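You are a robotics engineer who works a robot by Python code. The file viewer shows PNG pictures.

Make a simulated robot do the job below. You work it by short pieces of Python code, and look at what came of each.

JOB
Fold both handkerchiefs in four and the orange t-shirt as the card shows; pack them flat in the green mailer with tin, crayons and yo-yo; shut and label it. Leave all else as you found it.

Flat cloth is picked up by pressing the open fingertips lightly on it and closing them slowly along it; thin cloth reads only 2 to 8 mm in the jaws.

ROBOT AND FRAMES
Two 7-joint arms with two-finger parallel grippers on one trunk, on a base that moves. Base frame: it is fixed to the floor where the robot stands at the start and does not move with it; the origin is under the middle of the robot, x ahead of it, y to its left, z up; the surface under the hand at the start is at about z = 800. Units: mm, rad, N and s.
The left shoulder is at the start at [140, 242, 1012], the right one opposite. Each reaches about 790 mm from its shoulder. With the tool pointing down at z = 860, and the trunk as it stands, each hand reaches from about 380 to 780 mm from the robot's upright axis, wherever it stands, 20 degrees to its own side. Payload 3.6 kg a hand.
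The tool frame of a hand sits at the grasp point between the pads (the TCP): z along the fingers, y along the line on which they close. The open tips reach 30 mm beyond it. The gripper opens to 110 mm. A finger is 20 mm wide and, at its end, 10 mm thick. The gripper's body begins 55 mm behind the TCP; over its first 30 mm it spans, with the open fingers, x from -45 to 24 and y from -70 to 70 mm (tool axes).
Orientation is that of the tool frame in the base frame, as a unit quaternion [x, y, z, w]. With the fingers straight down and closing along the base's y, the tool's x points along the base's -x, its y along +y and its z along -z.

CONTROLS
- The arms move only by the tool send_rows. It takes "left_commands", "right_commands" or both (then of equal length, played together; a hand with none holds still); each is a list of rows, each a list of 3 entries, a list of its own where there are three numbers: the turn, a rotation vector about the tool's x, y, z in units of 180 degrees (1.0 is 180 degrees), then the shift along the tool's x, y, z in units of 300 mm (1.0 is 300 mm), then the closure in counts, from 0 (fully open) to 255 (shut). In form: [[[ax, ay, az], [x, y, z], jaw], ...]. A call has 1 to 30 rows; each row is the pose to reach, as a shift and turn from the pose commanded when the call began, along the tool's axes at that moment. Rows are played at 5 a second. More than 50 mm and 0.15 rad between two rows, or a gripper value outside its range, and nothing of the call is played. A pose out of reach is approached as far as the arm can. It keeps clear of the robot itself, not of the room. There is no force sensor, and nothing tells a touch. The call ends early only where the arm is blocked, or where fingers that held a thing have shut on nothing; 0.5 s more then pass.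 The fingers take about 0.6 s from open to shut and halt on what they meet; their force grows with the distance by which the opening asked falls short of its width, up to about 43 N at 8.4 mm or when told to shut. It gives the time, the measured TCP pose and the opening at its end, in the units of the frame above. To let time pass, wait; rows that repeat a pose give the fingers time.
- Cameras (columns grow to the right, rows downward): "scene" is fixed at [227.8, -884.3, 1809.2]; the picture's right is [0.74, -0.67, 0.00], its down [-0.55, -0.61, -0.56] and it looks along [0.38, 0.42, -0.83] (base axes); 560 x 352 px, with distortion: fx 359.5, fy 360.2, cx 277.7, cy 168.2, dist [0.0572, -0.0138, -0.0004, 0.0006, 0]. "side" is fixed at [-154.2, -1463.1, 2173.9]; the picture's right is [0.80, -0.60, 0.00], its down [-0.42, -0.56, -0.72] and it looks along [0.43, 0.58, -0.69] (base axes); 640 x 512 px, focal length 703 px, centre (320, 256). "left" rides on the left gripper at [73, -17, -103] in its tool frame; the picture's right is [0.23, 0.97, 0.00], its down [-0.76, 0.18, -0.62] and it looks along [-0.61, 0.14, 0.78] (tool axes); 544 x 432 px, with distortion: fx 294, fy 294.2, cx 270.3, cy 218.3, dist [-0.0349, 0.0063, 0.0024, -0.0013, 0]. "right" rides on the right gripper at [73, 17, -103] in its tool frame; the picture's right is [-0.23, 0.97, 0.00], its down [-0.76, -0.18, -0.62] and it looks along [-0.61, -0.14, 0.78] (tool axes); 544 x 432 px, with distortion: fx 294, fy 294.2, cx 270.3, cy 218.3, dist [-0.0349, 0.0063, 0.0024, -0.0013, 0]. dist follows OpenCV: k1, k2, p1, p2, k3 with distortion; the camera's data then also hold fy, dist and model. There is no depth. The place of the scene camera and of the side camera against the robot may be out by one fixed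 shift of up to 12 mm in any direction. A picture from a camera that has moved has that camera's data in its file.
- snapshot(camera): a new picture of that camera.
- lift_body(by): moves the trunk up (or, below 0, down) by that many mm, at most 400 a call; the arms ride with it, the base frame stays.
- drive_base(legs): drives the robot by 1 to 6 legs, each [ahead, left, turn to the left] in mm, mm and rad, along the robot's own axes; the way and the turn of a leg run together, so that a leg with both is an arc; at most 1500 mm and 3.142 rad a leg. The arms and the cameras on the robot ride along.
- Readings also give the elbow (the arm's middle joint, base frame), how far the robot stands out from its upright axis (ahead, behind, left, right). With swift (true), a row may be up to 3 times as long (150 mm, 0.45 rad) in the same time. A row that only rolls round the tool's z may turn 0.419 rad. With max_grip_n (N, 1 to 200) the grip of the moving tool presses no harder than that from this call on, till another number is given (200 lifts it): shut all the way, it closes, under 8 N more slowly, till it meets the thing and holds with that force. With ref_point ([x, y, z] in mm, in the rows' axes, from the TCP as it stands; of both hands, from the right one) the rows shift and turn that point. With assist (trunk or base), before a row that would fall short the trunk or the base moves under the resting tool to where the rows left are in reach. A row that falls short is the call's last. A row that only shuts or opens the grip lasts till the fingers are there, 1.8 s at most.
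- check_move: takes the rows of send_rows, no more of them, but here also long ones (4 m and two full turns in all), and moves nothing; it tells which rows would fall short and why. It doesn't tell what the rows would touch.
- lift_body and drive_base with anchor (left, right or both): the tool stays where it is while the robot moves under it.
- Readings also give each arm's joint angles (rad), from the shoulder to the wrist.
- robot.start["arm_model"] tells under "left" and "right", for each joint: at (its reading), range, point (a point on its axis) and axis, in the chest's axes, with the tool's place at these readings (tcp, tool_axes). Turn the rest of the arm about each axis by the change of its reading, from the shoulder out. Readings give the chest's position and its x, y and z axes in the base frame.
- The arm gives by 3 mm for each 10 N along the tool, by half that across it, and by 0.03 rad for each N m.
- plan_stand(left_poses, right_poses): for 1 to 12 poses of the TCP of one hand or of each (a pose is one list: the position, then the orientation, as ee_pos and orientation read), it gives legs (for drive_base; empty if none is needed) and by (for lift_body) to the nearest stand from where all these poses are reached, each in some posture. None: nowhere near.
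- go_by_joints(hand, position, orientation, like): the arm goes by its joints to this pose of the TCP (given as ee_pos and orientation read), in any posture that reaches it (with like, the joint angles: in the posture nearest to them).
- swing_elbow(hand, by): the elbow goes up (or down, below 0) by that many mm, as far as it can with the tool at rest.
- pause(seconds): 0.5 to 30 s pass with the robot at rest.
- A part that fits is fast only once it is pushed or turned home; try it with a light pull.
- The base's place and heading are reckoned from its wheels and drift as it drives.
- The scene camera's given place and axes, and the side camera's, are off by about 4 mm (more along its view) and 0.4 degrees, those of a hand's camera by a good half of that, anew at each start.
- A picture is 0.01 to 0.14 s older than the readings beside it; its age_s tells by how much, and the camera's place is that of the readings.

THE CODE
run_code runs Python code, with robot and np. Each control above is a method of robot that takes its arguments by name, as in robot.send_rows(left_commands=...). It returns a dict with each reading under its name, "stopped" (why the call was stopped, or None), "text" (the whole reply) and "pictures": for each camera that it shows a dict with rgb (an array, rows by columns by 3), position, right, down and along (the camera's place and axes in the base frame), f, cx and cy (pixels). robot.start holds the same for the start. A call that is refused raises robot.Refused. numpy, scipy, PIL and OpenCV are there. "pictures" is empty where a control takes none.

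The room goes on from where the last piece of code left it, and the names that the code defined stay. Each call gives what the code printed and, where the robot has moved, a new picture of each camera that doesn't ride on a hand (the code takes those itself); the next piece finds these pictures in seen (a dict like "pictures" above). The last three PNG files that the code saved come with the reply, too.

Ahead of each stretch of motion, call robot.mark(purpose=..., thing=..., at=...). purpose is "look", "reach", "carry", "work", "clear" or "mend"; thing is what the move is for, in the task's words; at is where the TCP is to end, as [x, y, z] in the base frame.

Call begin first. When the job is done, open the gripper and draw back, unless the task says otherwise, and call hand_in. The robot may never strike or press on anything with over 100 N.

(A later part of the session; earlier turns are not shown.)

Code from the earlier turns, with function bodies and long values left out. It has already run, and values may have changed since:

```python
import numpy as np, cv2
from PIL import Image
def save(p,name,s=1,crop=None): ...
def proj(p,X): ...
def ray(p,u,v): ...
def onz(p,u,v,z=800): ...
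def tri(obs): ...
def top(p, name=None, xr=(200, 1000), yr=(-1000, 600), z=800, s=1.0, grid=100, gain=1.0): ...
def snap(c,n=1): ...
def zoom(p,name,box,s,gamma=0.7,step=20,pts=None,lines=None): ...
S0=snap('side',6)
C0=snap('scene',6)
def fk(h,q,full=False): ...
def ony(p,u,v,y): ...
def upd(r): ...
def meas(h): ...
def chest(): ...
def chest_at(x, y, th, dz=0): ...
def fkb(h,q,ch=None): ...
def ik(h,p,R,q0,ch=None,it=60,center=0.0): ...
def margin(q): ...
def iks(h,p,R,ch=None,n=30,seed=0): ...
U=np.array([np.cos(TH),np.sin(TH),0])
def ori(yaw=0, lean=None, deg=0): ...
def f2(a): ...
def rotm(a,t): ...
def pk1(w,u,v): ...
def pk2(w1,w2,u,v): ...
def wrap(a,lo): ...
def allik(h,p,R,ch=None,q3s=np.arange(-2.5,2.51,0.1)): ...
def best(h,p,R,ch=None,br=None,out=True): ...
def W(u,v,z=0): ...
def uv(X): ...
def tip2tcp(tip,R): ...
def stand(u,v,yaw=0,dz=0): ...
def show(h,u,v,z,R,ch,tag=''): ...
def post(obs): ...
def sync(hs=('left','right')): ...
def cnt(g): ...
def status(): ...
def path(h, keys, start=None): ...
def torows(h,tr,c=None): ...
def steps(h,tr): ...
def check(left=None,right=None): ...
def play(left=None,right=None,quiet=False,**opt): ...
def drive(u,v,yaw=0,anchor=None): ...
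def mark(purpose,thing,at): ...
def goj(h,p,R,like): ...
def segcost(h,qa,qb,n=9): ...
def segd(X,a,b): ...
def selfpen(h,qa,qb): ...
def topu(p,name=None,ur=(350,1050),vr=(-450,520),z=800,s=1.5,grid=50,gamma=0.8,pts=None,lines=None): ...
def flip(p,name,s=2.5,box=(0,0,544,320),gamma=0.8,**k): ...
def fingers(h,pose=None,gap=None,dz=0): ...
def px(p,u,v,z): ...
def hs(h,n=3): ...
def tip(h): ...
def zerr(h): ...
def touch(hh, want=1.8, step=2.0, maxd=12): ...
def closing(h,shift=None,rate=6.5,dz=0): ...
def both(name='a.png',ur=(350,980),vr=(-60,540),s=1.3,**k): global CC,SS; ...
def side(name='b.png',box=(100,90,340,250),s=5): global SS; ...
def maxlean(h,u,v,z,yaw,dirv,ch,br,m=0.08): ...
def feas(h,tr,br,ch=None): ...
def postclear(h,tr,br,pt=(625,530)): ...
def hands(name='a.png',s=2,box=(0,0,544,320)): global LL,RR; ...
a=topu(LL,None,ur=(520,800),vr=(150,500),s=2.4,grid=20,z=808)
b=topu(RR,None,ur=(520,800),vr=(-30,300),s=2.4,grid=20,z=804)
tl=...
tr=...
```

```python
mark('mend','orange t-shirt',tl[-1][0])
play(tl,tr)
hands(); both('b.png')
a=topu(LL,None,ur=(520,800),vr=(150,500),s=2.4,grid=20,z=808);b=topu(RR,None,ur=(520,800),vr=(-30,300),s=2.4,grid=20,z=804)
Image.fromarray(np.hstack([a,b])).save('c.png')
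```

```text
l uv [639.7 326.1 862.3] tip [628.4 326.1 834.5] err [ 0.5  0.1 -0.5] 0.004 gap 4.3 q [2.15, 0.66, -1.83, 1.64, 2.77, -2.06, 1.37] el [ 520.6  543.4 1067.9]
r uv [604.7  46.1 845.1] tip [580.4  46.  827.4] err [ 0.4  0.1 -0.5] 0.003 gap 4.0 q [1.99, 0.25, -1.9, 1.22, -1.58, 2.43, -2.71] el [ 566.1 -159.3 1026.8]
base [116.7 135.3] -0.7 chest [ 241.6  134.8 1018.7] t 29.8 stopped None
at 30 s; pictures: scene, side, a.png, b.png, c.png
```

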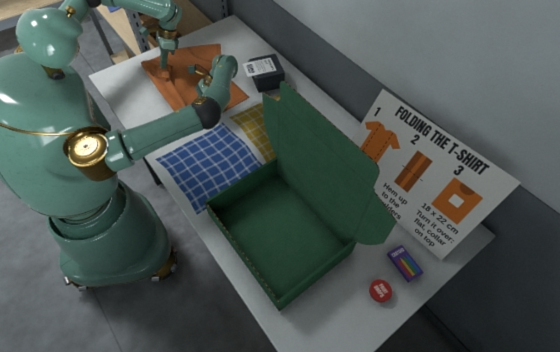

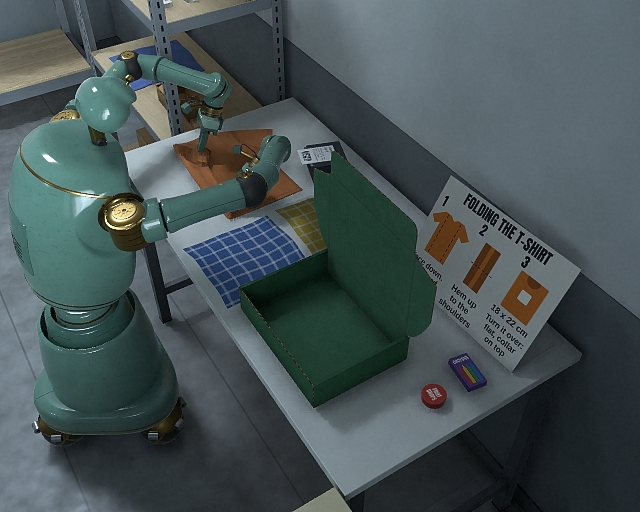

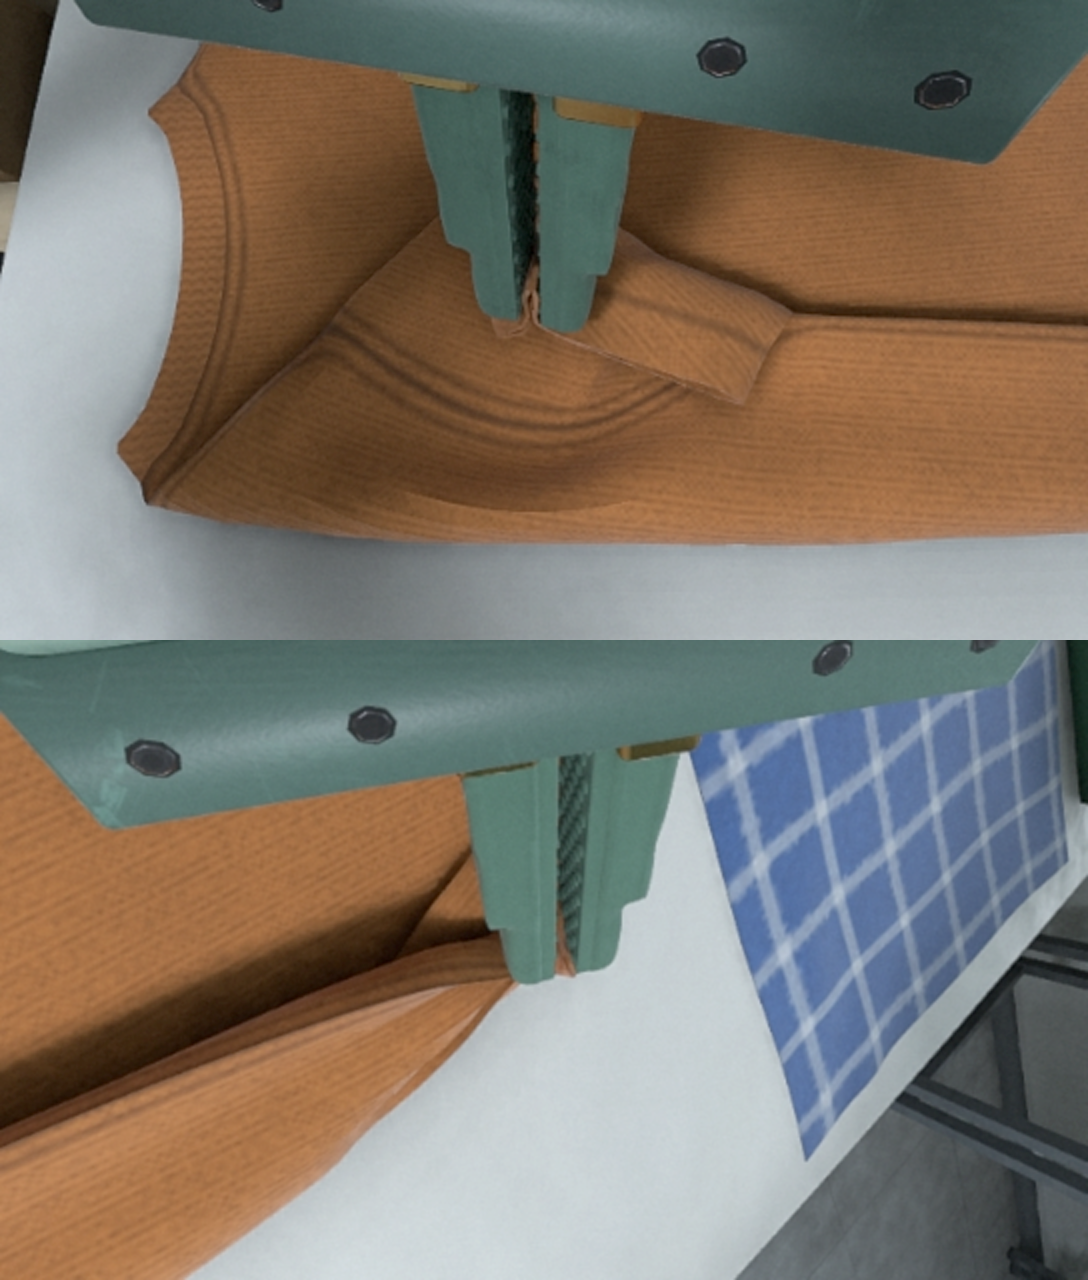

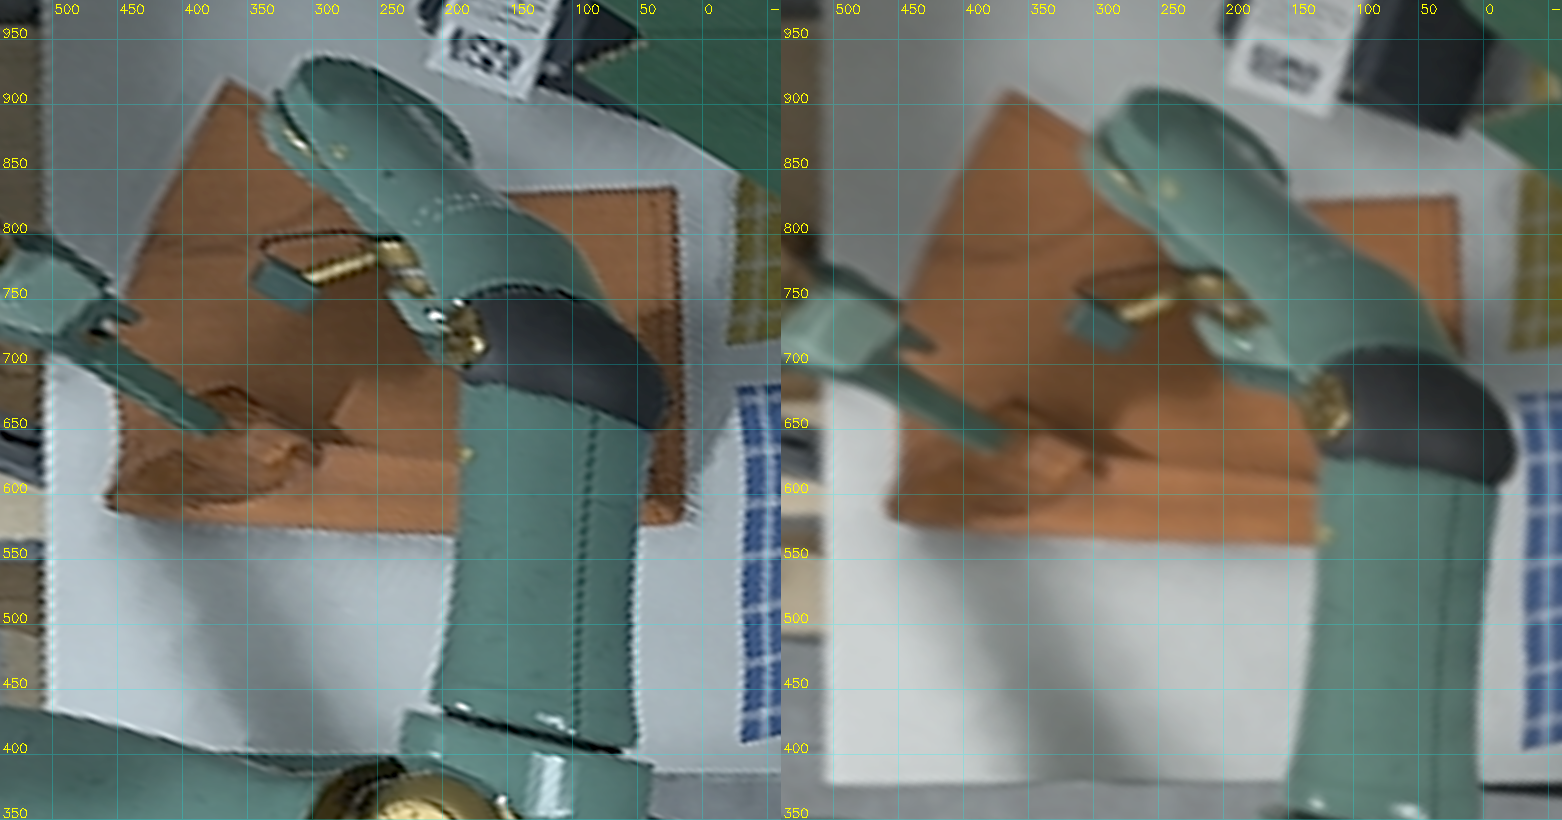

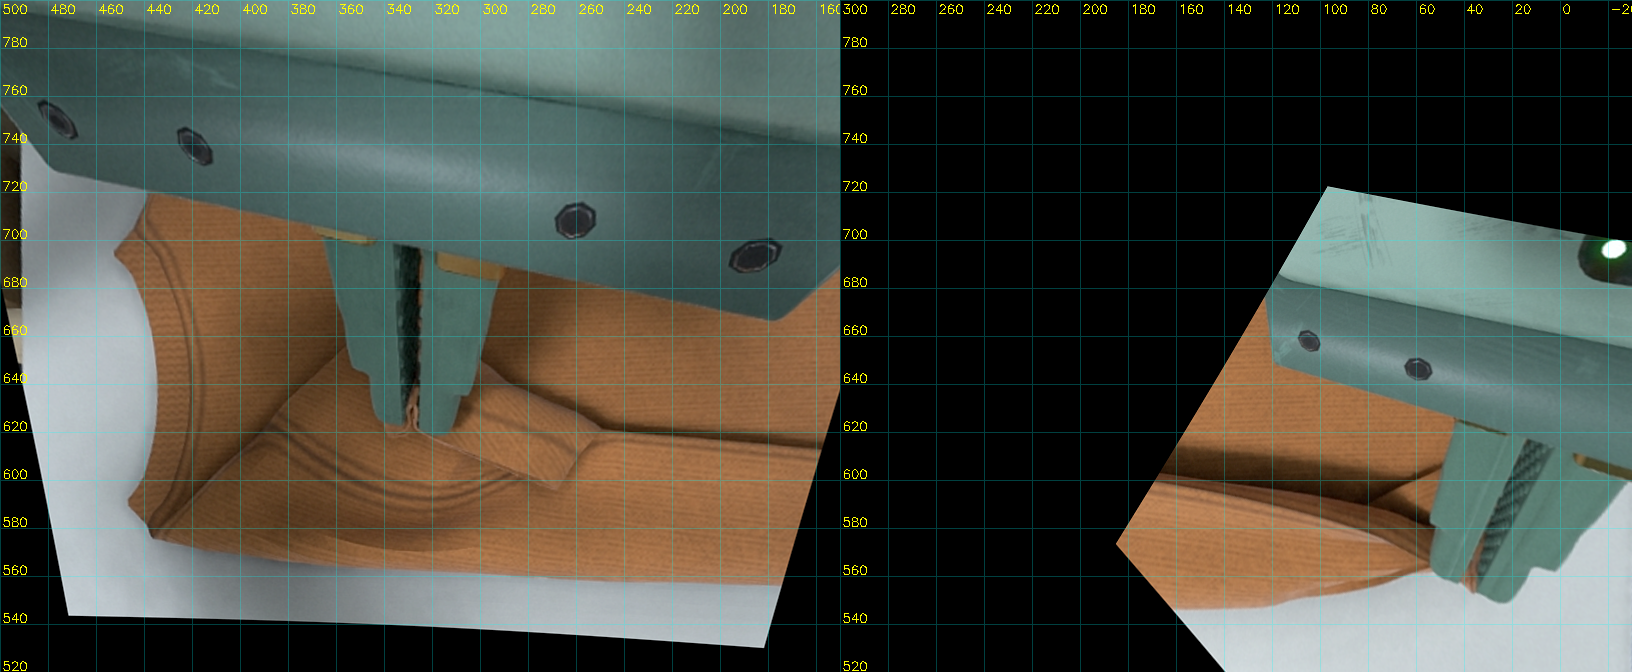

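```python
tl=path('left',[(W(640,328,826),None,None,2),(W(655,329,824),None,30,2),(W(695,330,830),ori(-14,U,12),40,3),(W(735,330,900),ori(-10),46,4)])
tr=path('right',[(W(594,42,822),None,None,2),(W(606,40,821),None,30,2),(W(645,40,826),ori(-24,U,40),40,3),(W(700,40,900),ori(-25,U,8),46,4)])
check(tl,tr)
mark('clear','orange t-shirt',tl[-1][0])
play(tl,tr)
hands(); both('b.png')
```

```text
left 11 rows, max step [26.13, 0.06]
right 11 rows, max step [29.44, 0.14]
every row is in reach
l uv [735.2 330.3 930.2] tip [735.2 330.2 900.2] err [0.2 0.3 0.2] 0.005 gap 46.5 q [2.22, 0.6, -1.69, 1.45, 2.49, -2.02, 1.35] el [ 523.9  527.7 1091. ]
r uv [703.8  40.4 930.2] tip [699.6  40.3 900.5] err [-0.4  0.4  0.5] 0.003 gap 45.9 q [2.24, 0.33, -1.75, 1.34, -1.82, 2.04, -2.4] el [ 546.  -183.1 1106.9]
base [116.7 135.3] -0.7 chest [ 241.4  134.7 1019.1] t 33.2 stopped None
at 33 s; pictures: scene, side, a.png, b.png
```

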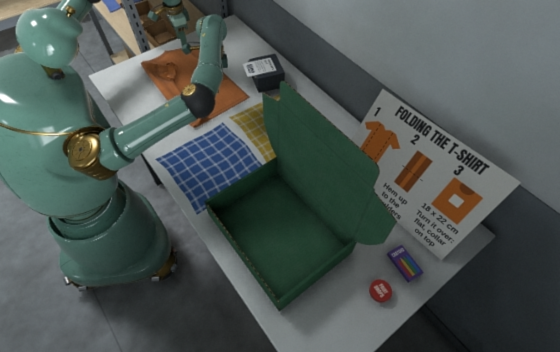

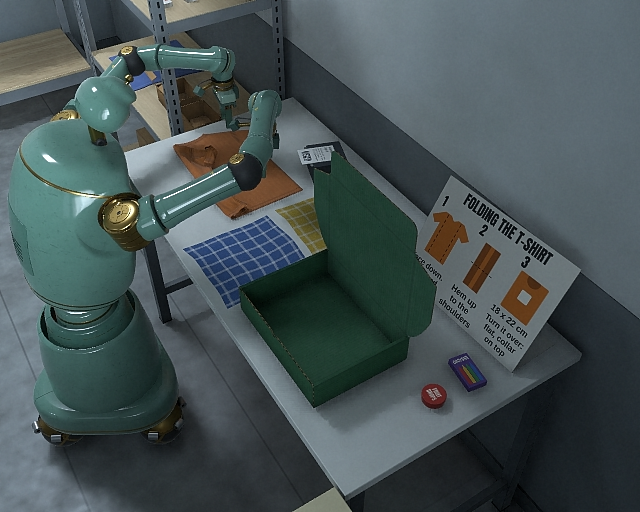

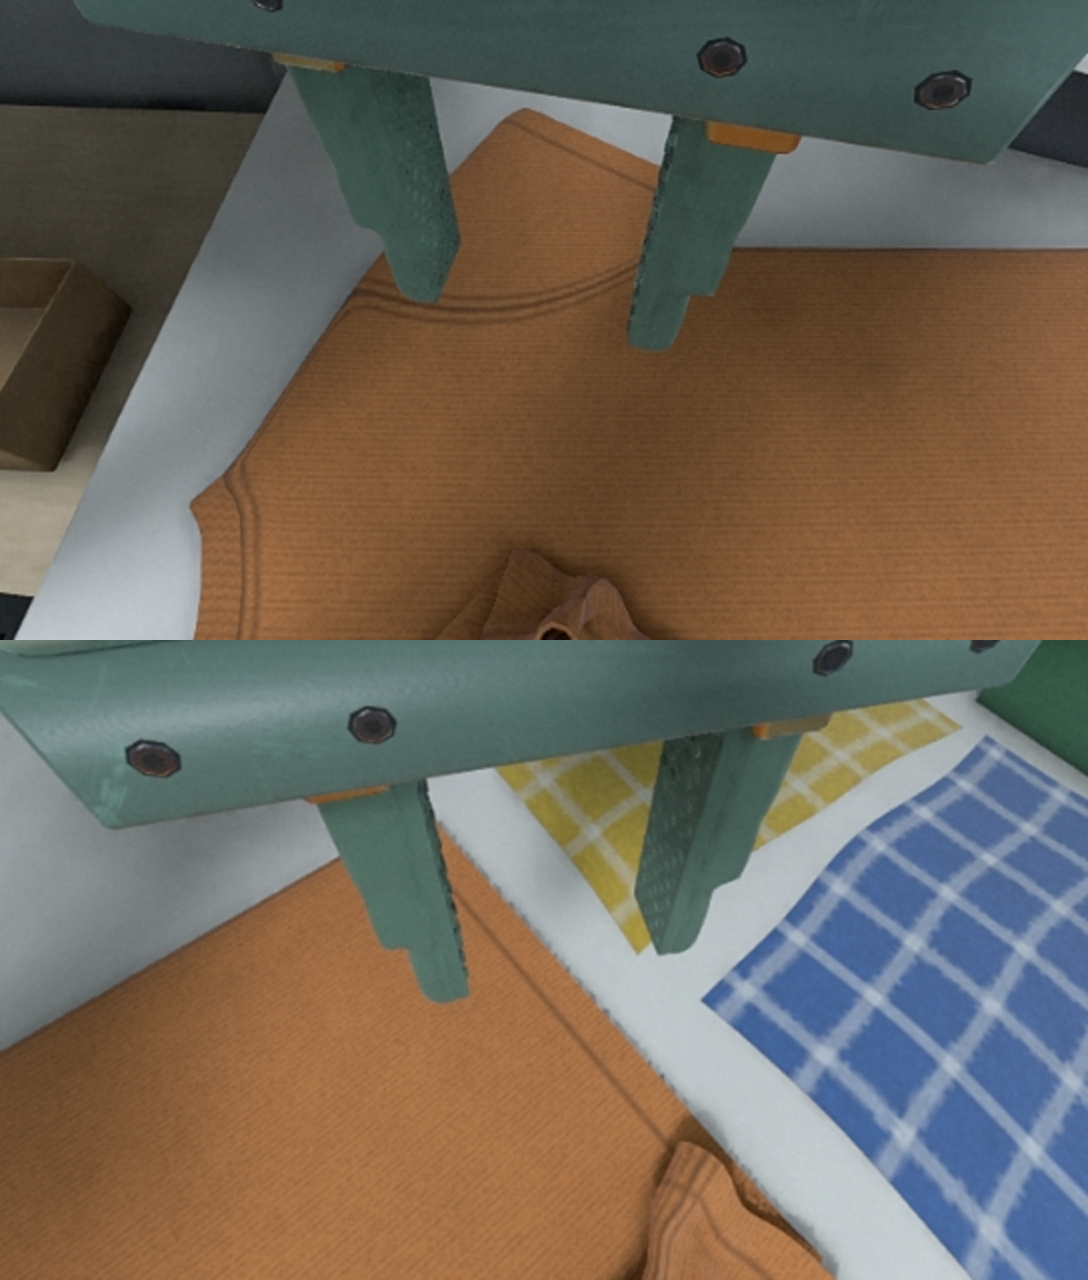

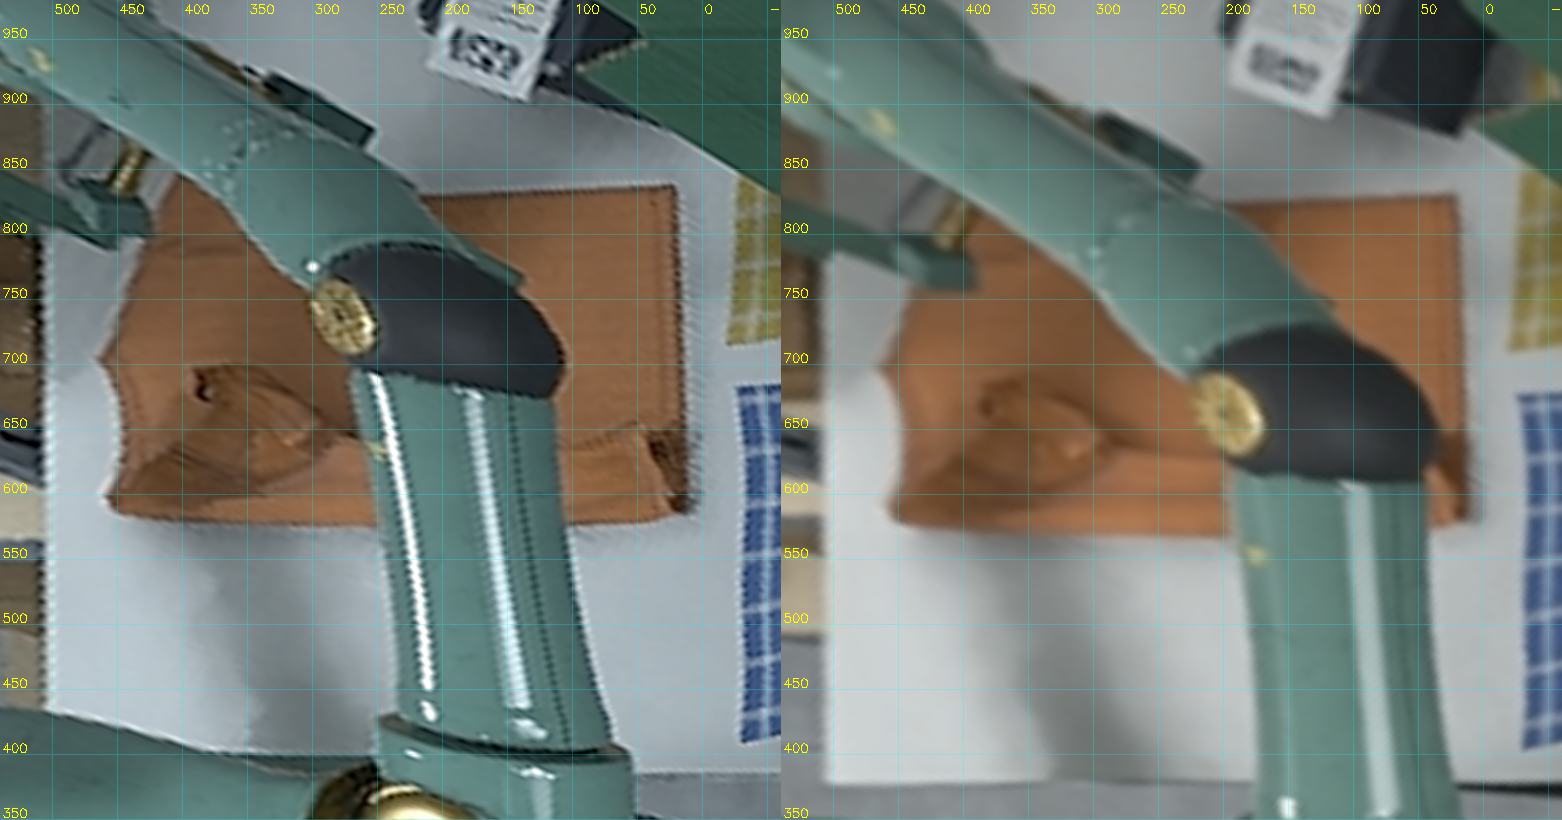

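```python
SS=snap('side',8);CC=snap('scene',8)
Image.fromarray(np.hstack([zoom(SS,None,(165,120,265,230),8,step=10),zoom(CC,None,(135,35,235,145),8,step=10)])).save('a.png')
Image.fromarray(np.vstack([flip(LL,None,5,(170,0,370,80)),flip(RR,None,5,(100,0,300,100))])).save('b.png')
```

```text
at 33 s; pictures: a.png, b.png
```

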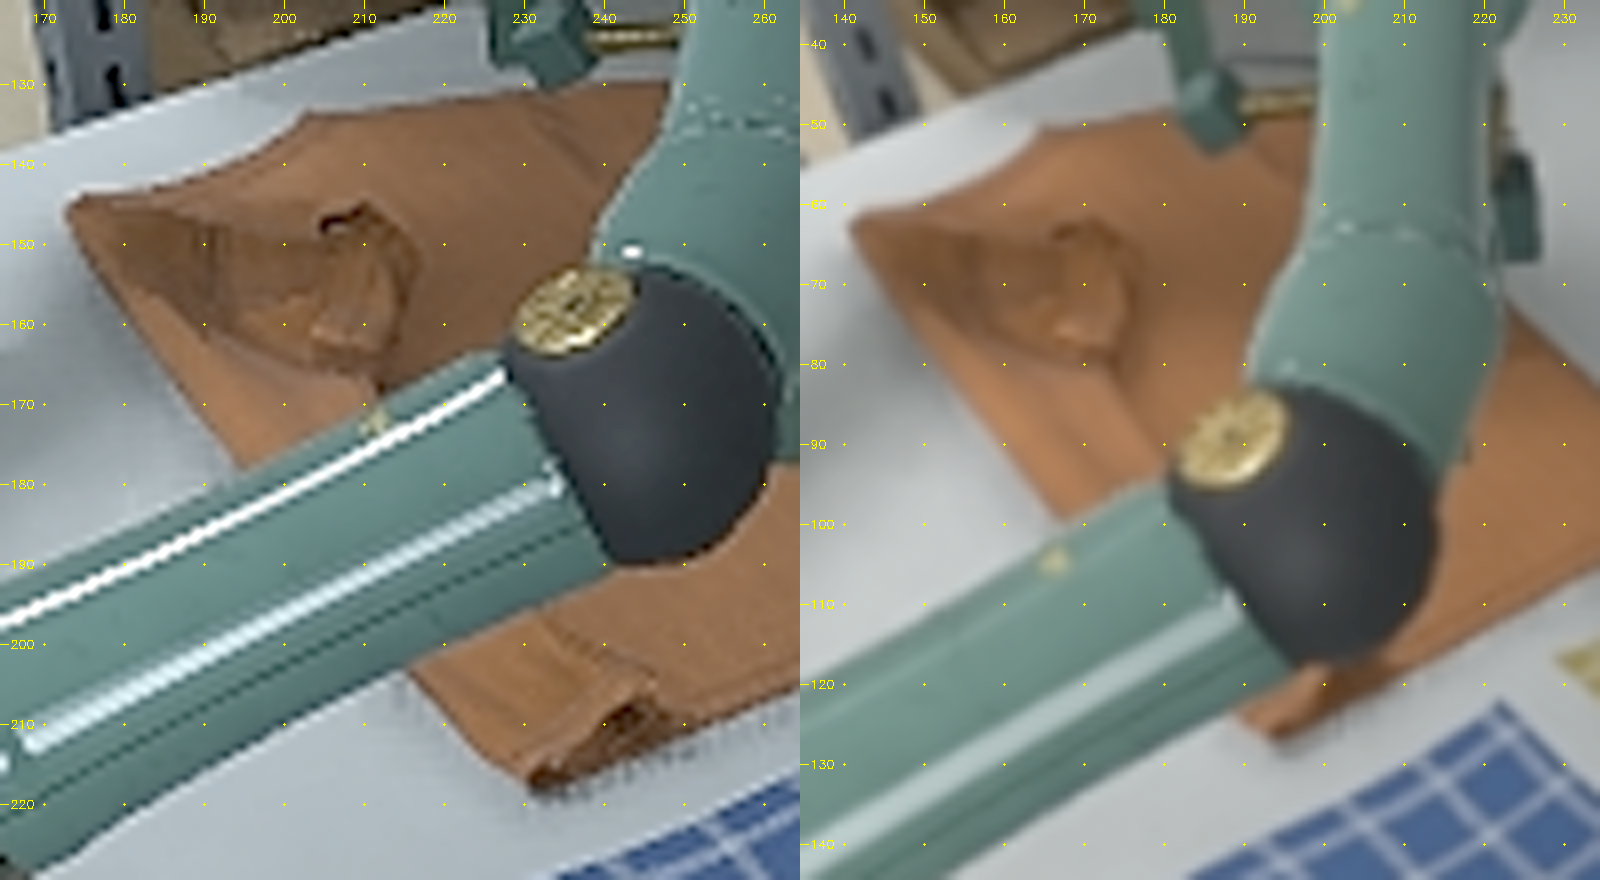

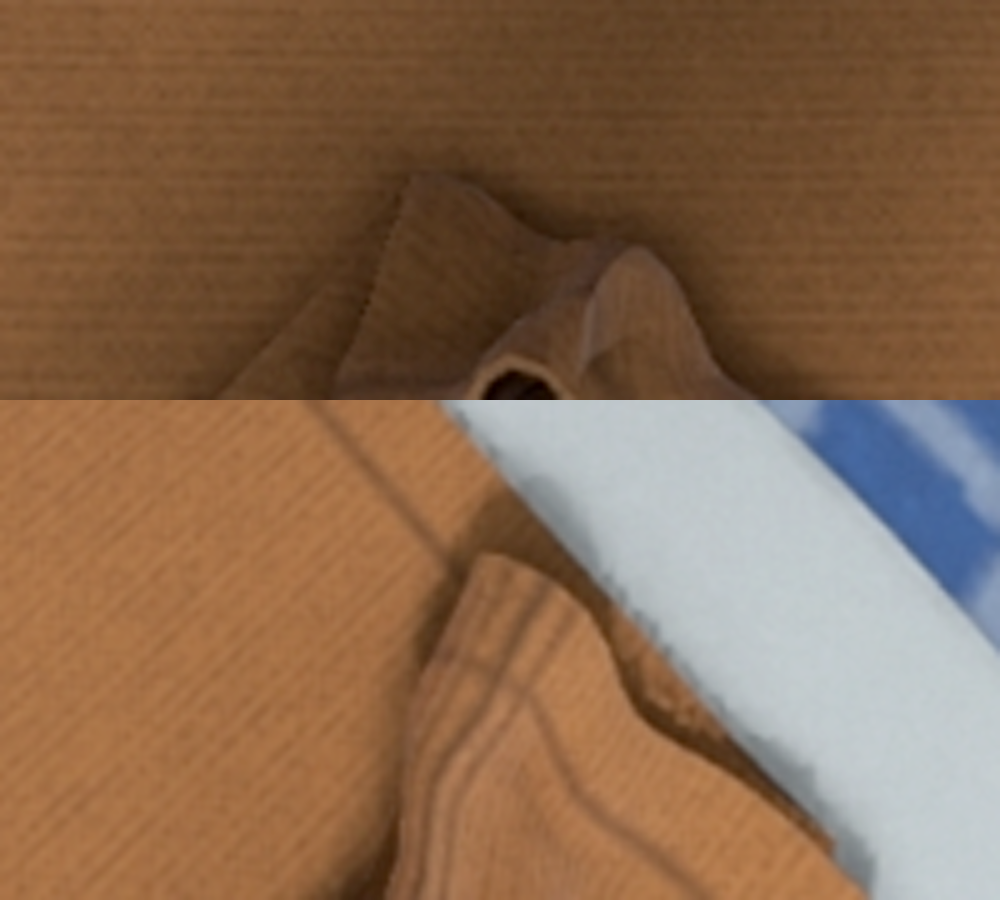

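```python
tl=path('left',[(W(602,345,875),ori(-28),36,6)])
check(tl)
mark('mend','orange t-shirt',tl[-1][0])
play(tl)
L7=LL; LL=hs('left'); flip(LL,'a.png',2.5); topu(LL,'b.png',ur=(520,800),vr=(150,500),s=3,grid=20,z=810);
```

```text
left 6 rows, max step [22.69, 0.05]
every row is in reach
l uv [602.3 345.3 905.3] tip [602.5 345.2 875.3] err [0.3 0.3 0.3] 0.006 gap 35.3 q [2.23, 0.91, -1.66, 2.1, 2.46, -1.96, 1.35] el [ 468.4  602.  1077. ]
r uv [704.   40.2 930.1] tip [699.7  40.2 900.4] err [-0.2  0.2  0.4] 0.005 gap 45.9 q [2.24, 0.33, -1.75, 1.34, -1.82, 2.04, -2.4] el [ 546.  -183.1 1106.9]
base [116.7 135.3] -0.7 chest [ 241.6  134.7 1019.1] t 34.8 stopped None
at 35 s; pictures: scene, side, a.png, b.png
```

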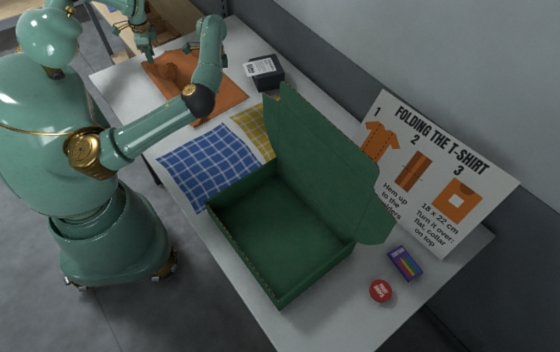

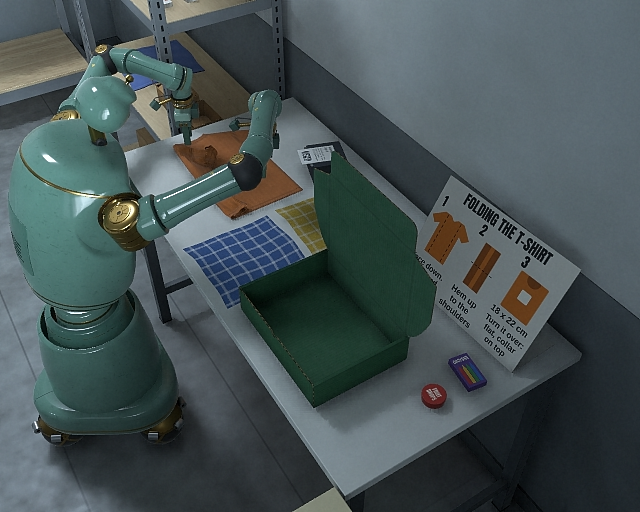

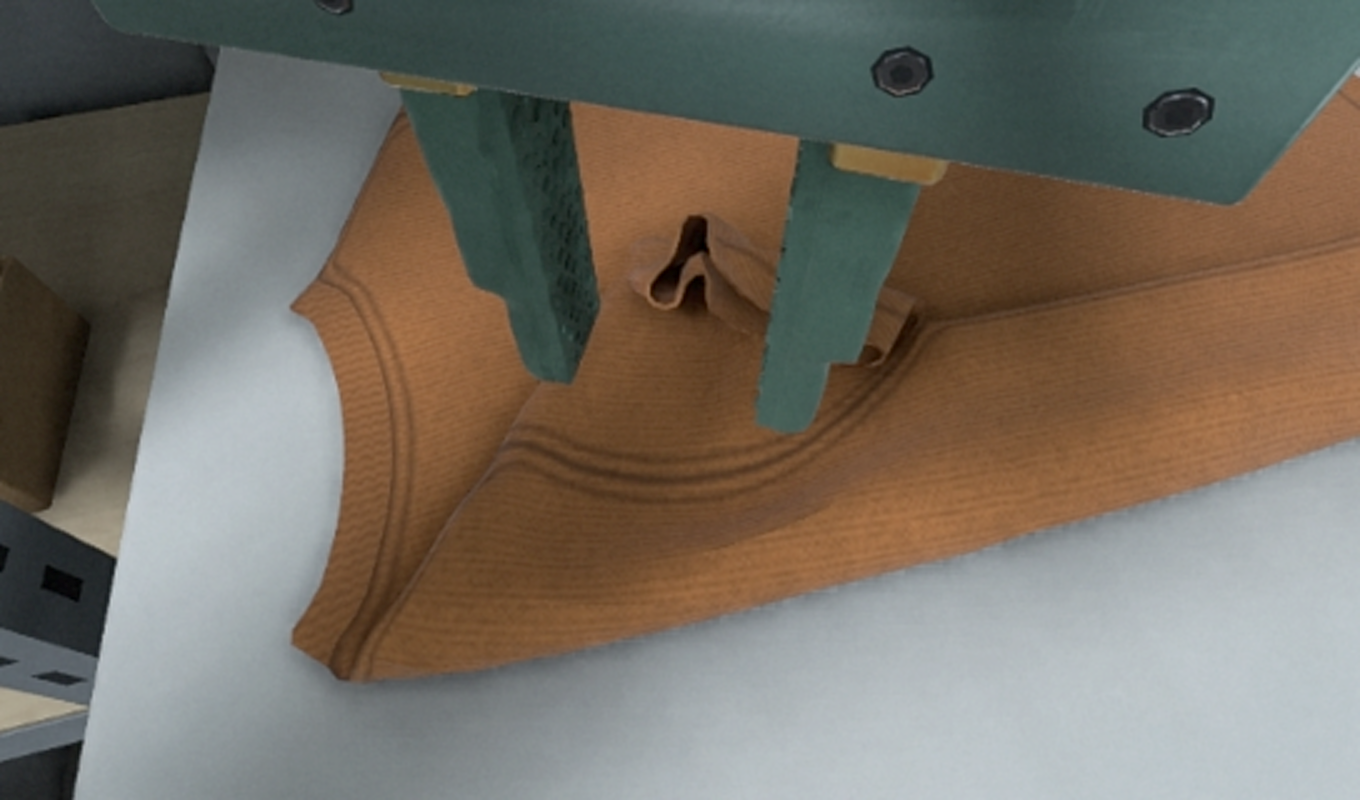

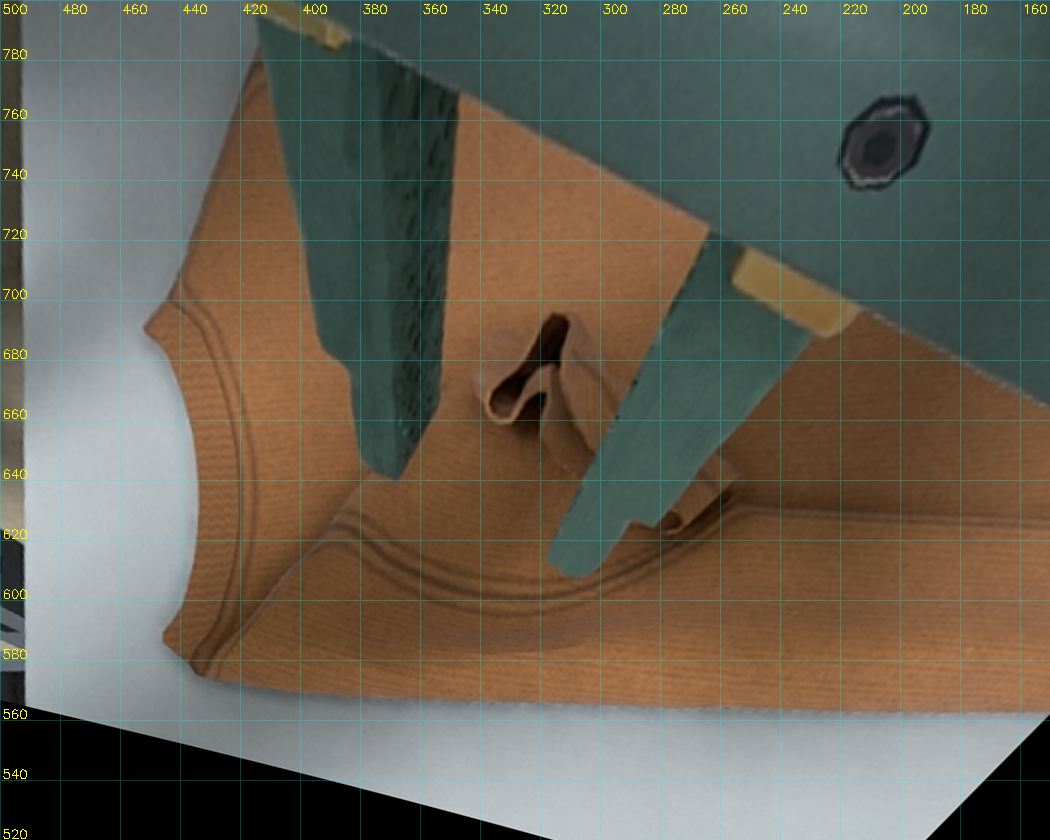

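```python
tl=path('left',[(W(612,332,824),ori(-28),36,3),(W(650,312,814),None,None,3),(W(700,288,811),None,None,4),(W(738,272,811),None,None,3),(W(760,285,880),ori(-10),None,3)])
check(tl)
mark('mend','orange t-shirt',tl[-1][0])
play(tl)
hands(); 
SS=snap('side',8);CC=snap('scene',8)
Image.fromarray(np.hstack([zoom(SS,None,(165,120,265,230),8,step=10),zoom(CC,None,(135,35,235,145),8,step=10)])).save('b.png')
```

```text
left 16 rows, max step [34.52, 0.1]
every row is in reach
l uv [760.5 285.5 909.9] tip [760.4 285.4 879.9] err [ 0.5  0.5 -0.1] 0.006 gap 35.3 q [2.16, 0.44, -1.69, 1.29, 2.44, -1.98, 1.33] el [ 547.9  482.8 1079.9]
r uv [703.9  40.2 930.1] tip [699.7  40.2 900.4] err [-0.3  0.2  0.4] 0.004 gap 45.9 q [2.24, 0.33, -1.75, 1.34, -1.82, 2.04, -2.4] el [ 546.  -183.1 1106.9]
base [116.7 135.3] -0.7 chest [ 241.5  134.7 1019.1] t 38.5 stopped None
at 38 s; pictures: scene, side, a.png, b.png
```

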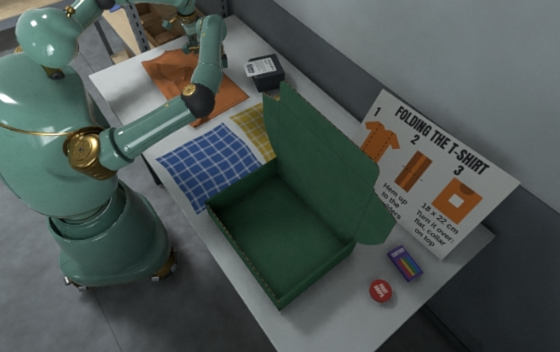

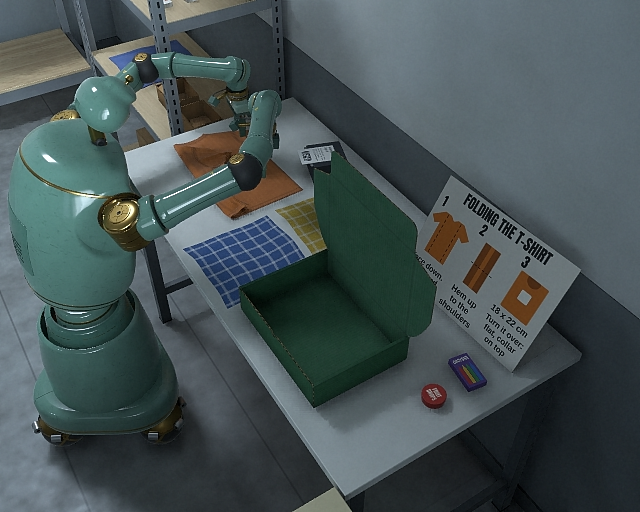

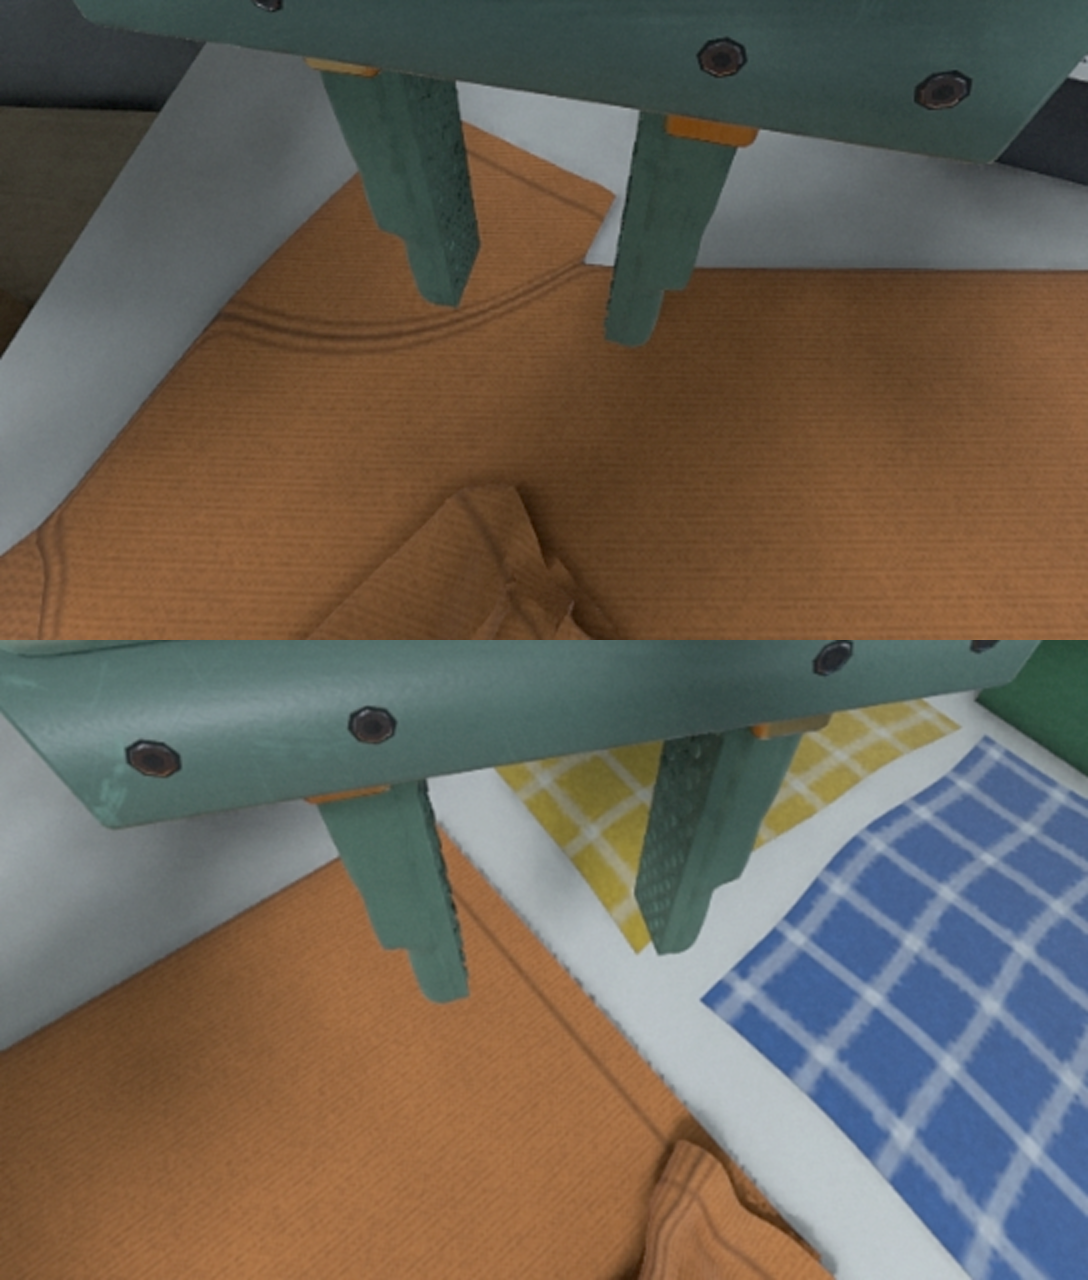

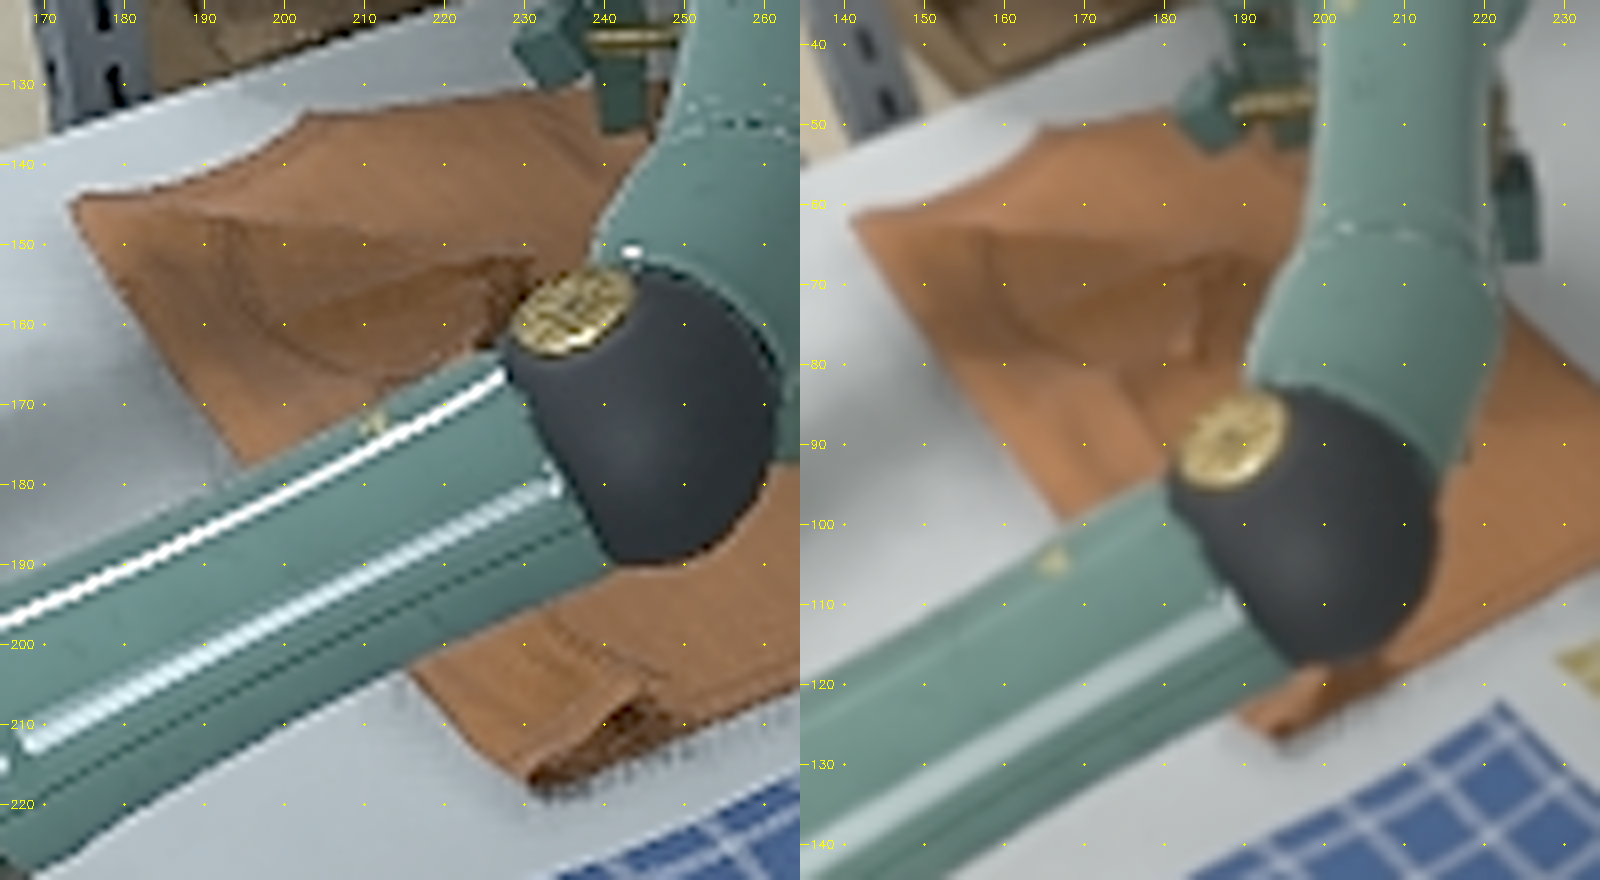

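```python
topu(LL,'a.png',ur=(660,1000),vr=(0,500),s=2.6,grid=20,z=803);topu(RR,'b.png',ur=(580,900),vr=(-120,200),s=2.6,grid=20,z=799)
zoom(S0,'c.png',(285,130,355,190),12,step=10)
for k,(a,b) in {'label a':((296.7,149.7),(242,63)),'label b':((302,163.7),(247.3,76)),'label c':((332.3,144.7),(270,57)),'hem far':((301,189),(248,96.5))}.items():
    X,e=tri([(S0,*a),(C0,*b)]); print(k,uv(X))
print(uv(onz(C0,258,91.5,808)),uv(onz(C0,248,96.5,808)))
```

```text
label a [871.9 116.3 879.3]
label b [845.3  40.  883.2]
label c [988.6  91.8 868.3]
hem far [823.5  12.2 812.9]
[870.   16.5 808. ] [823.3  17.6 808. ]
at 38 s; pictures: a.png, b.png, c.png
```

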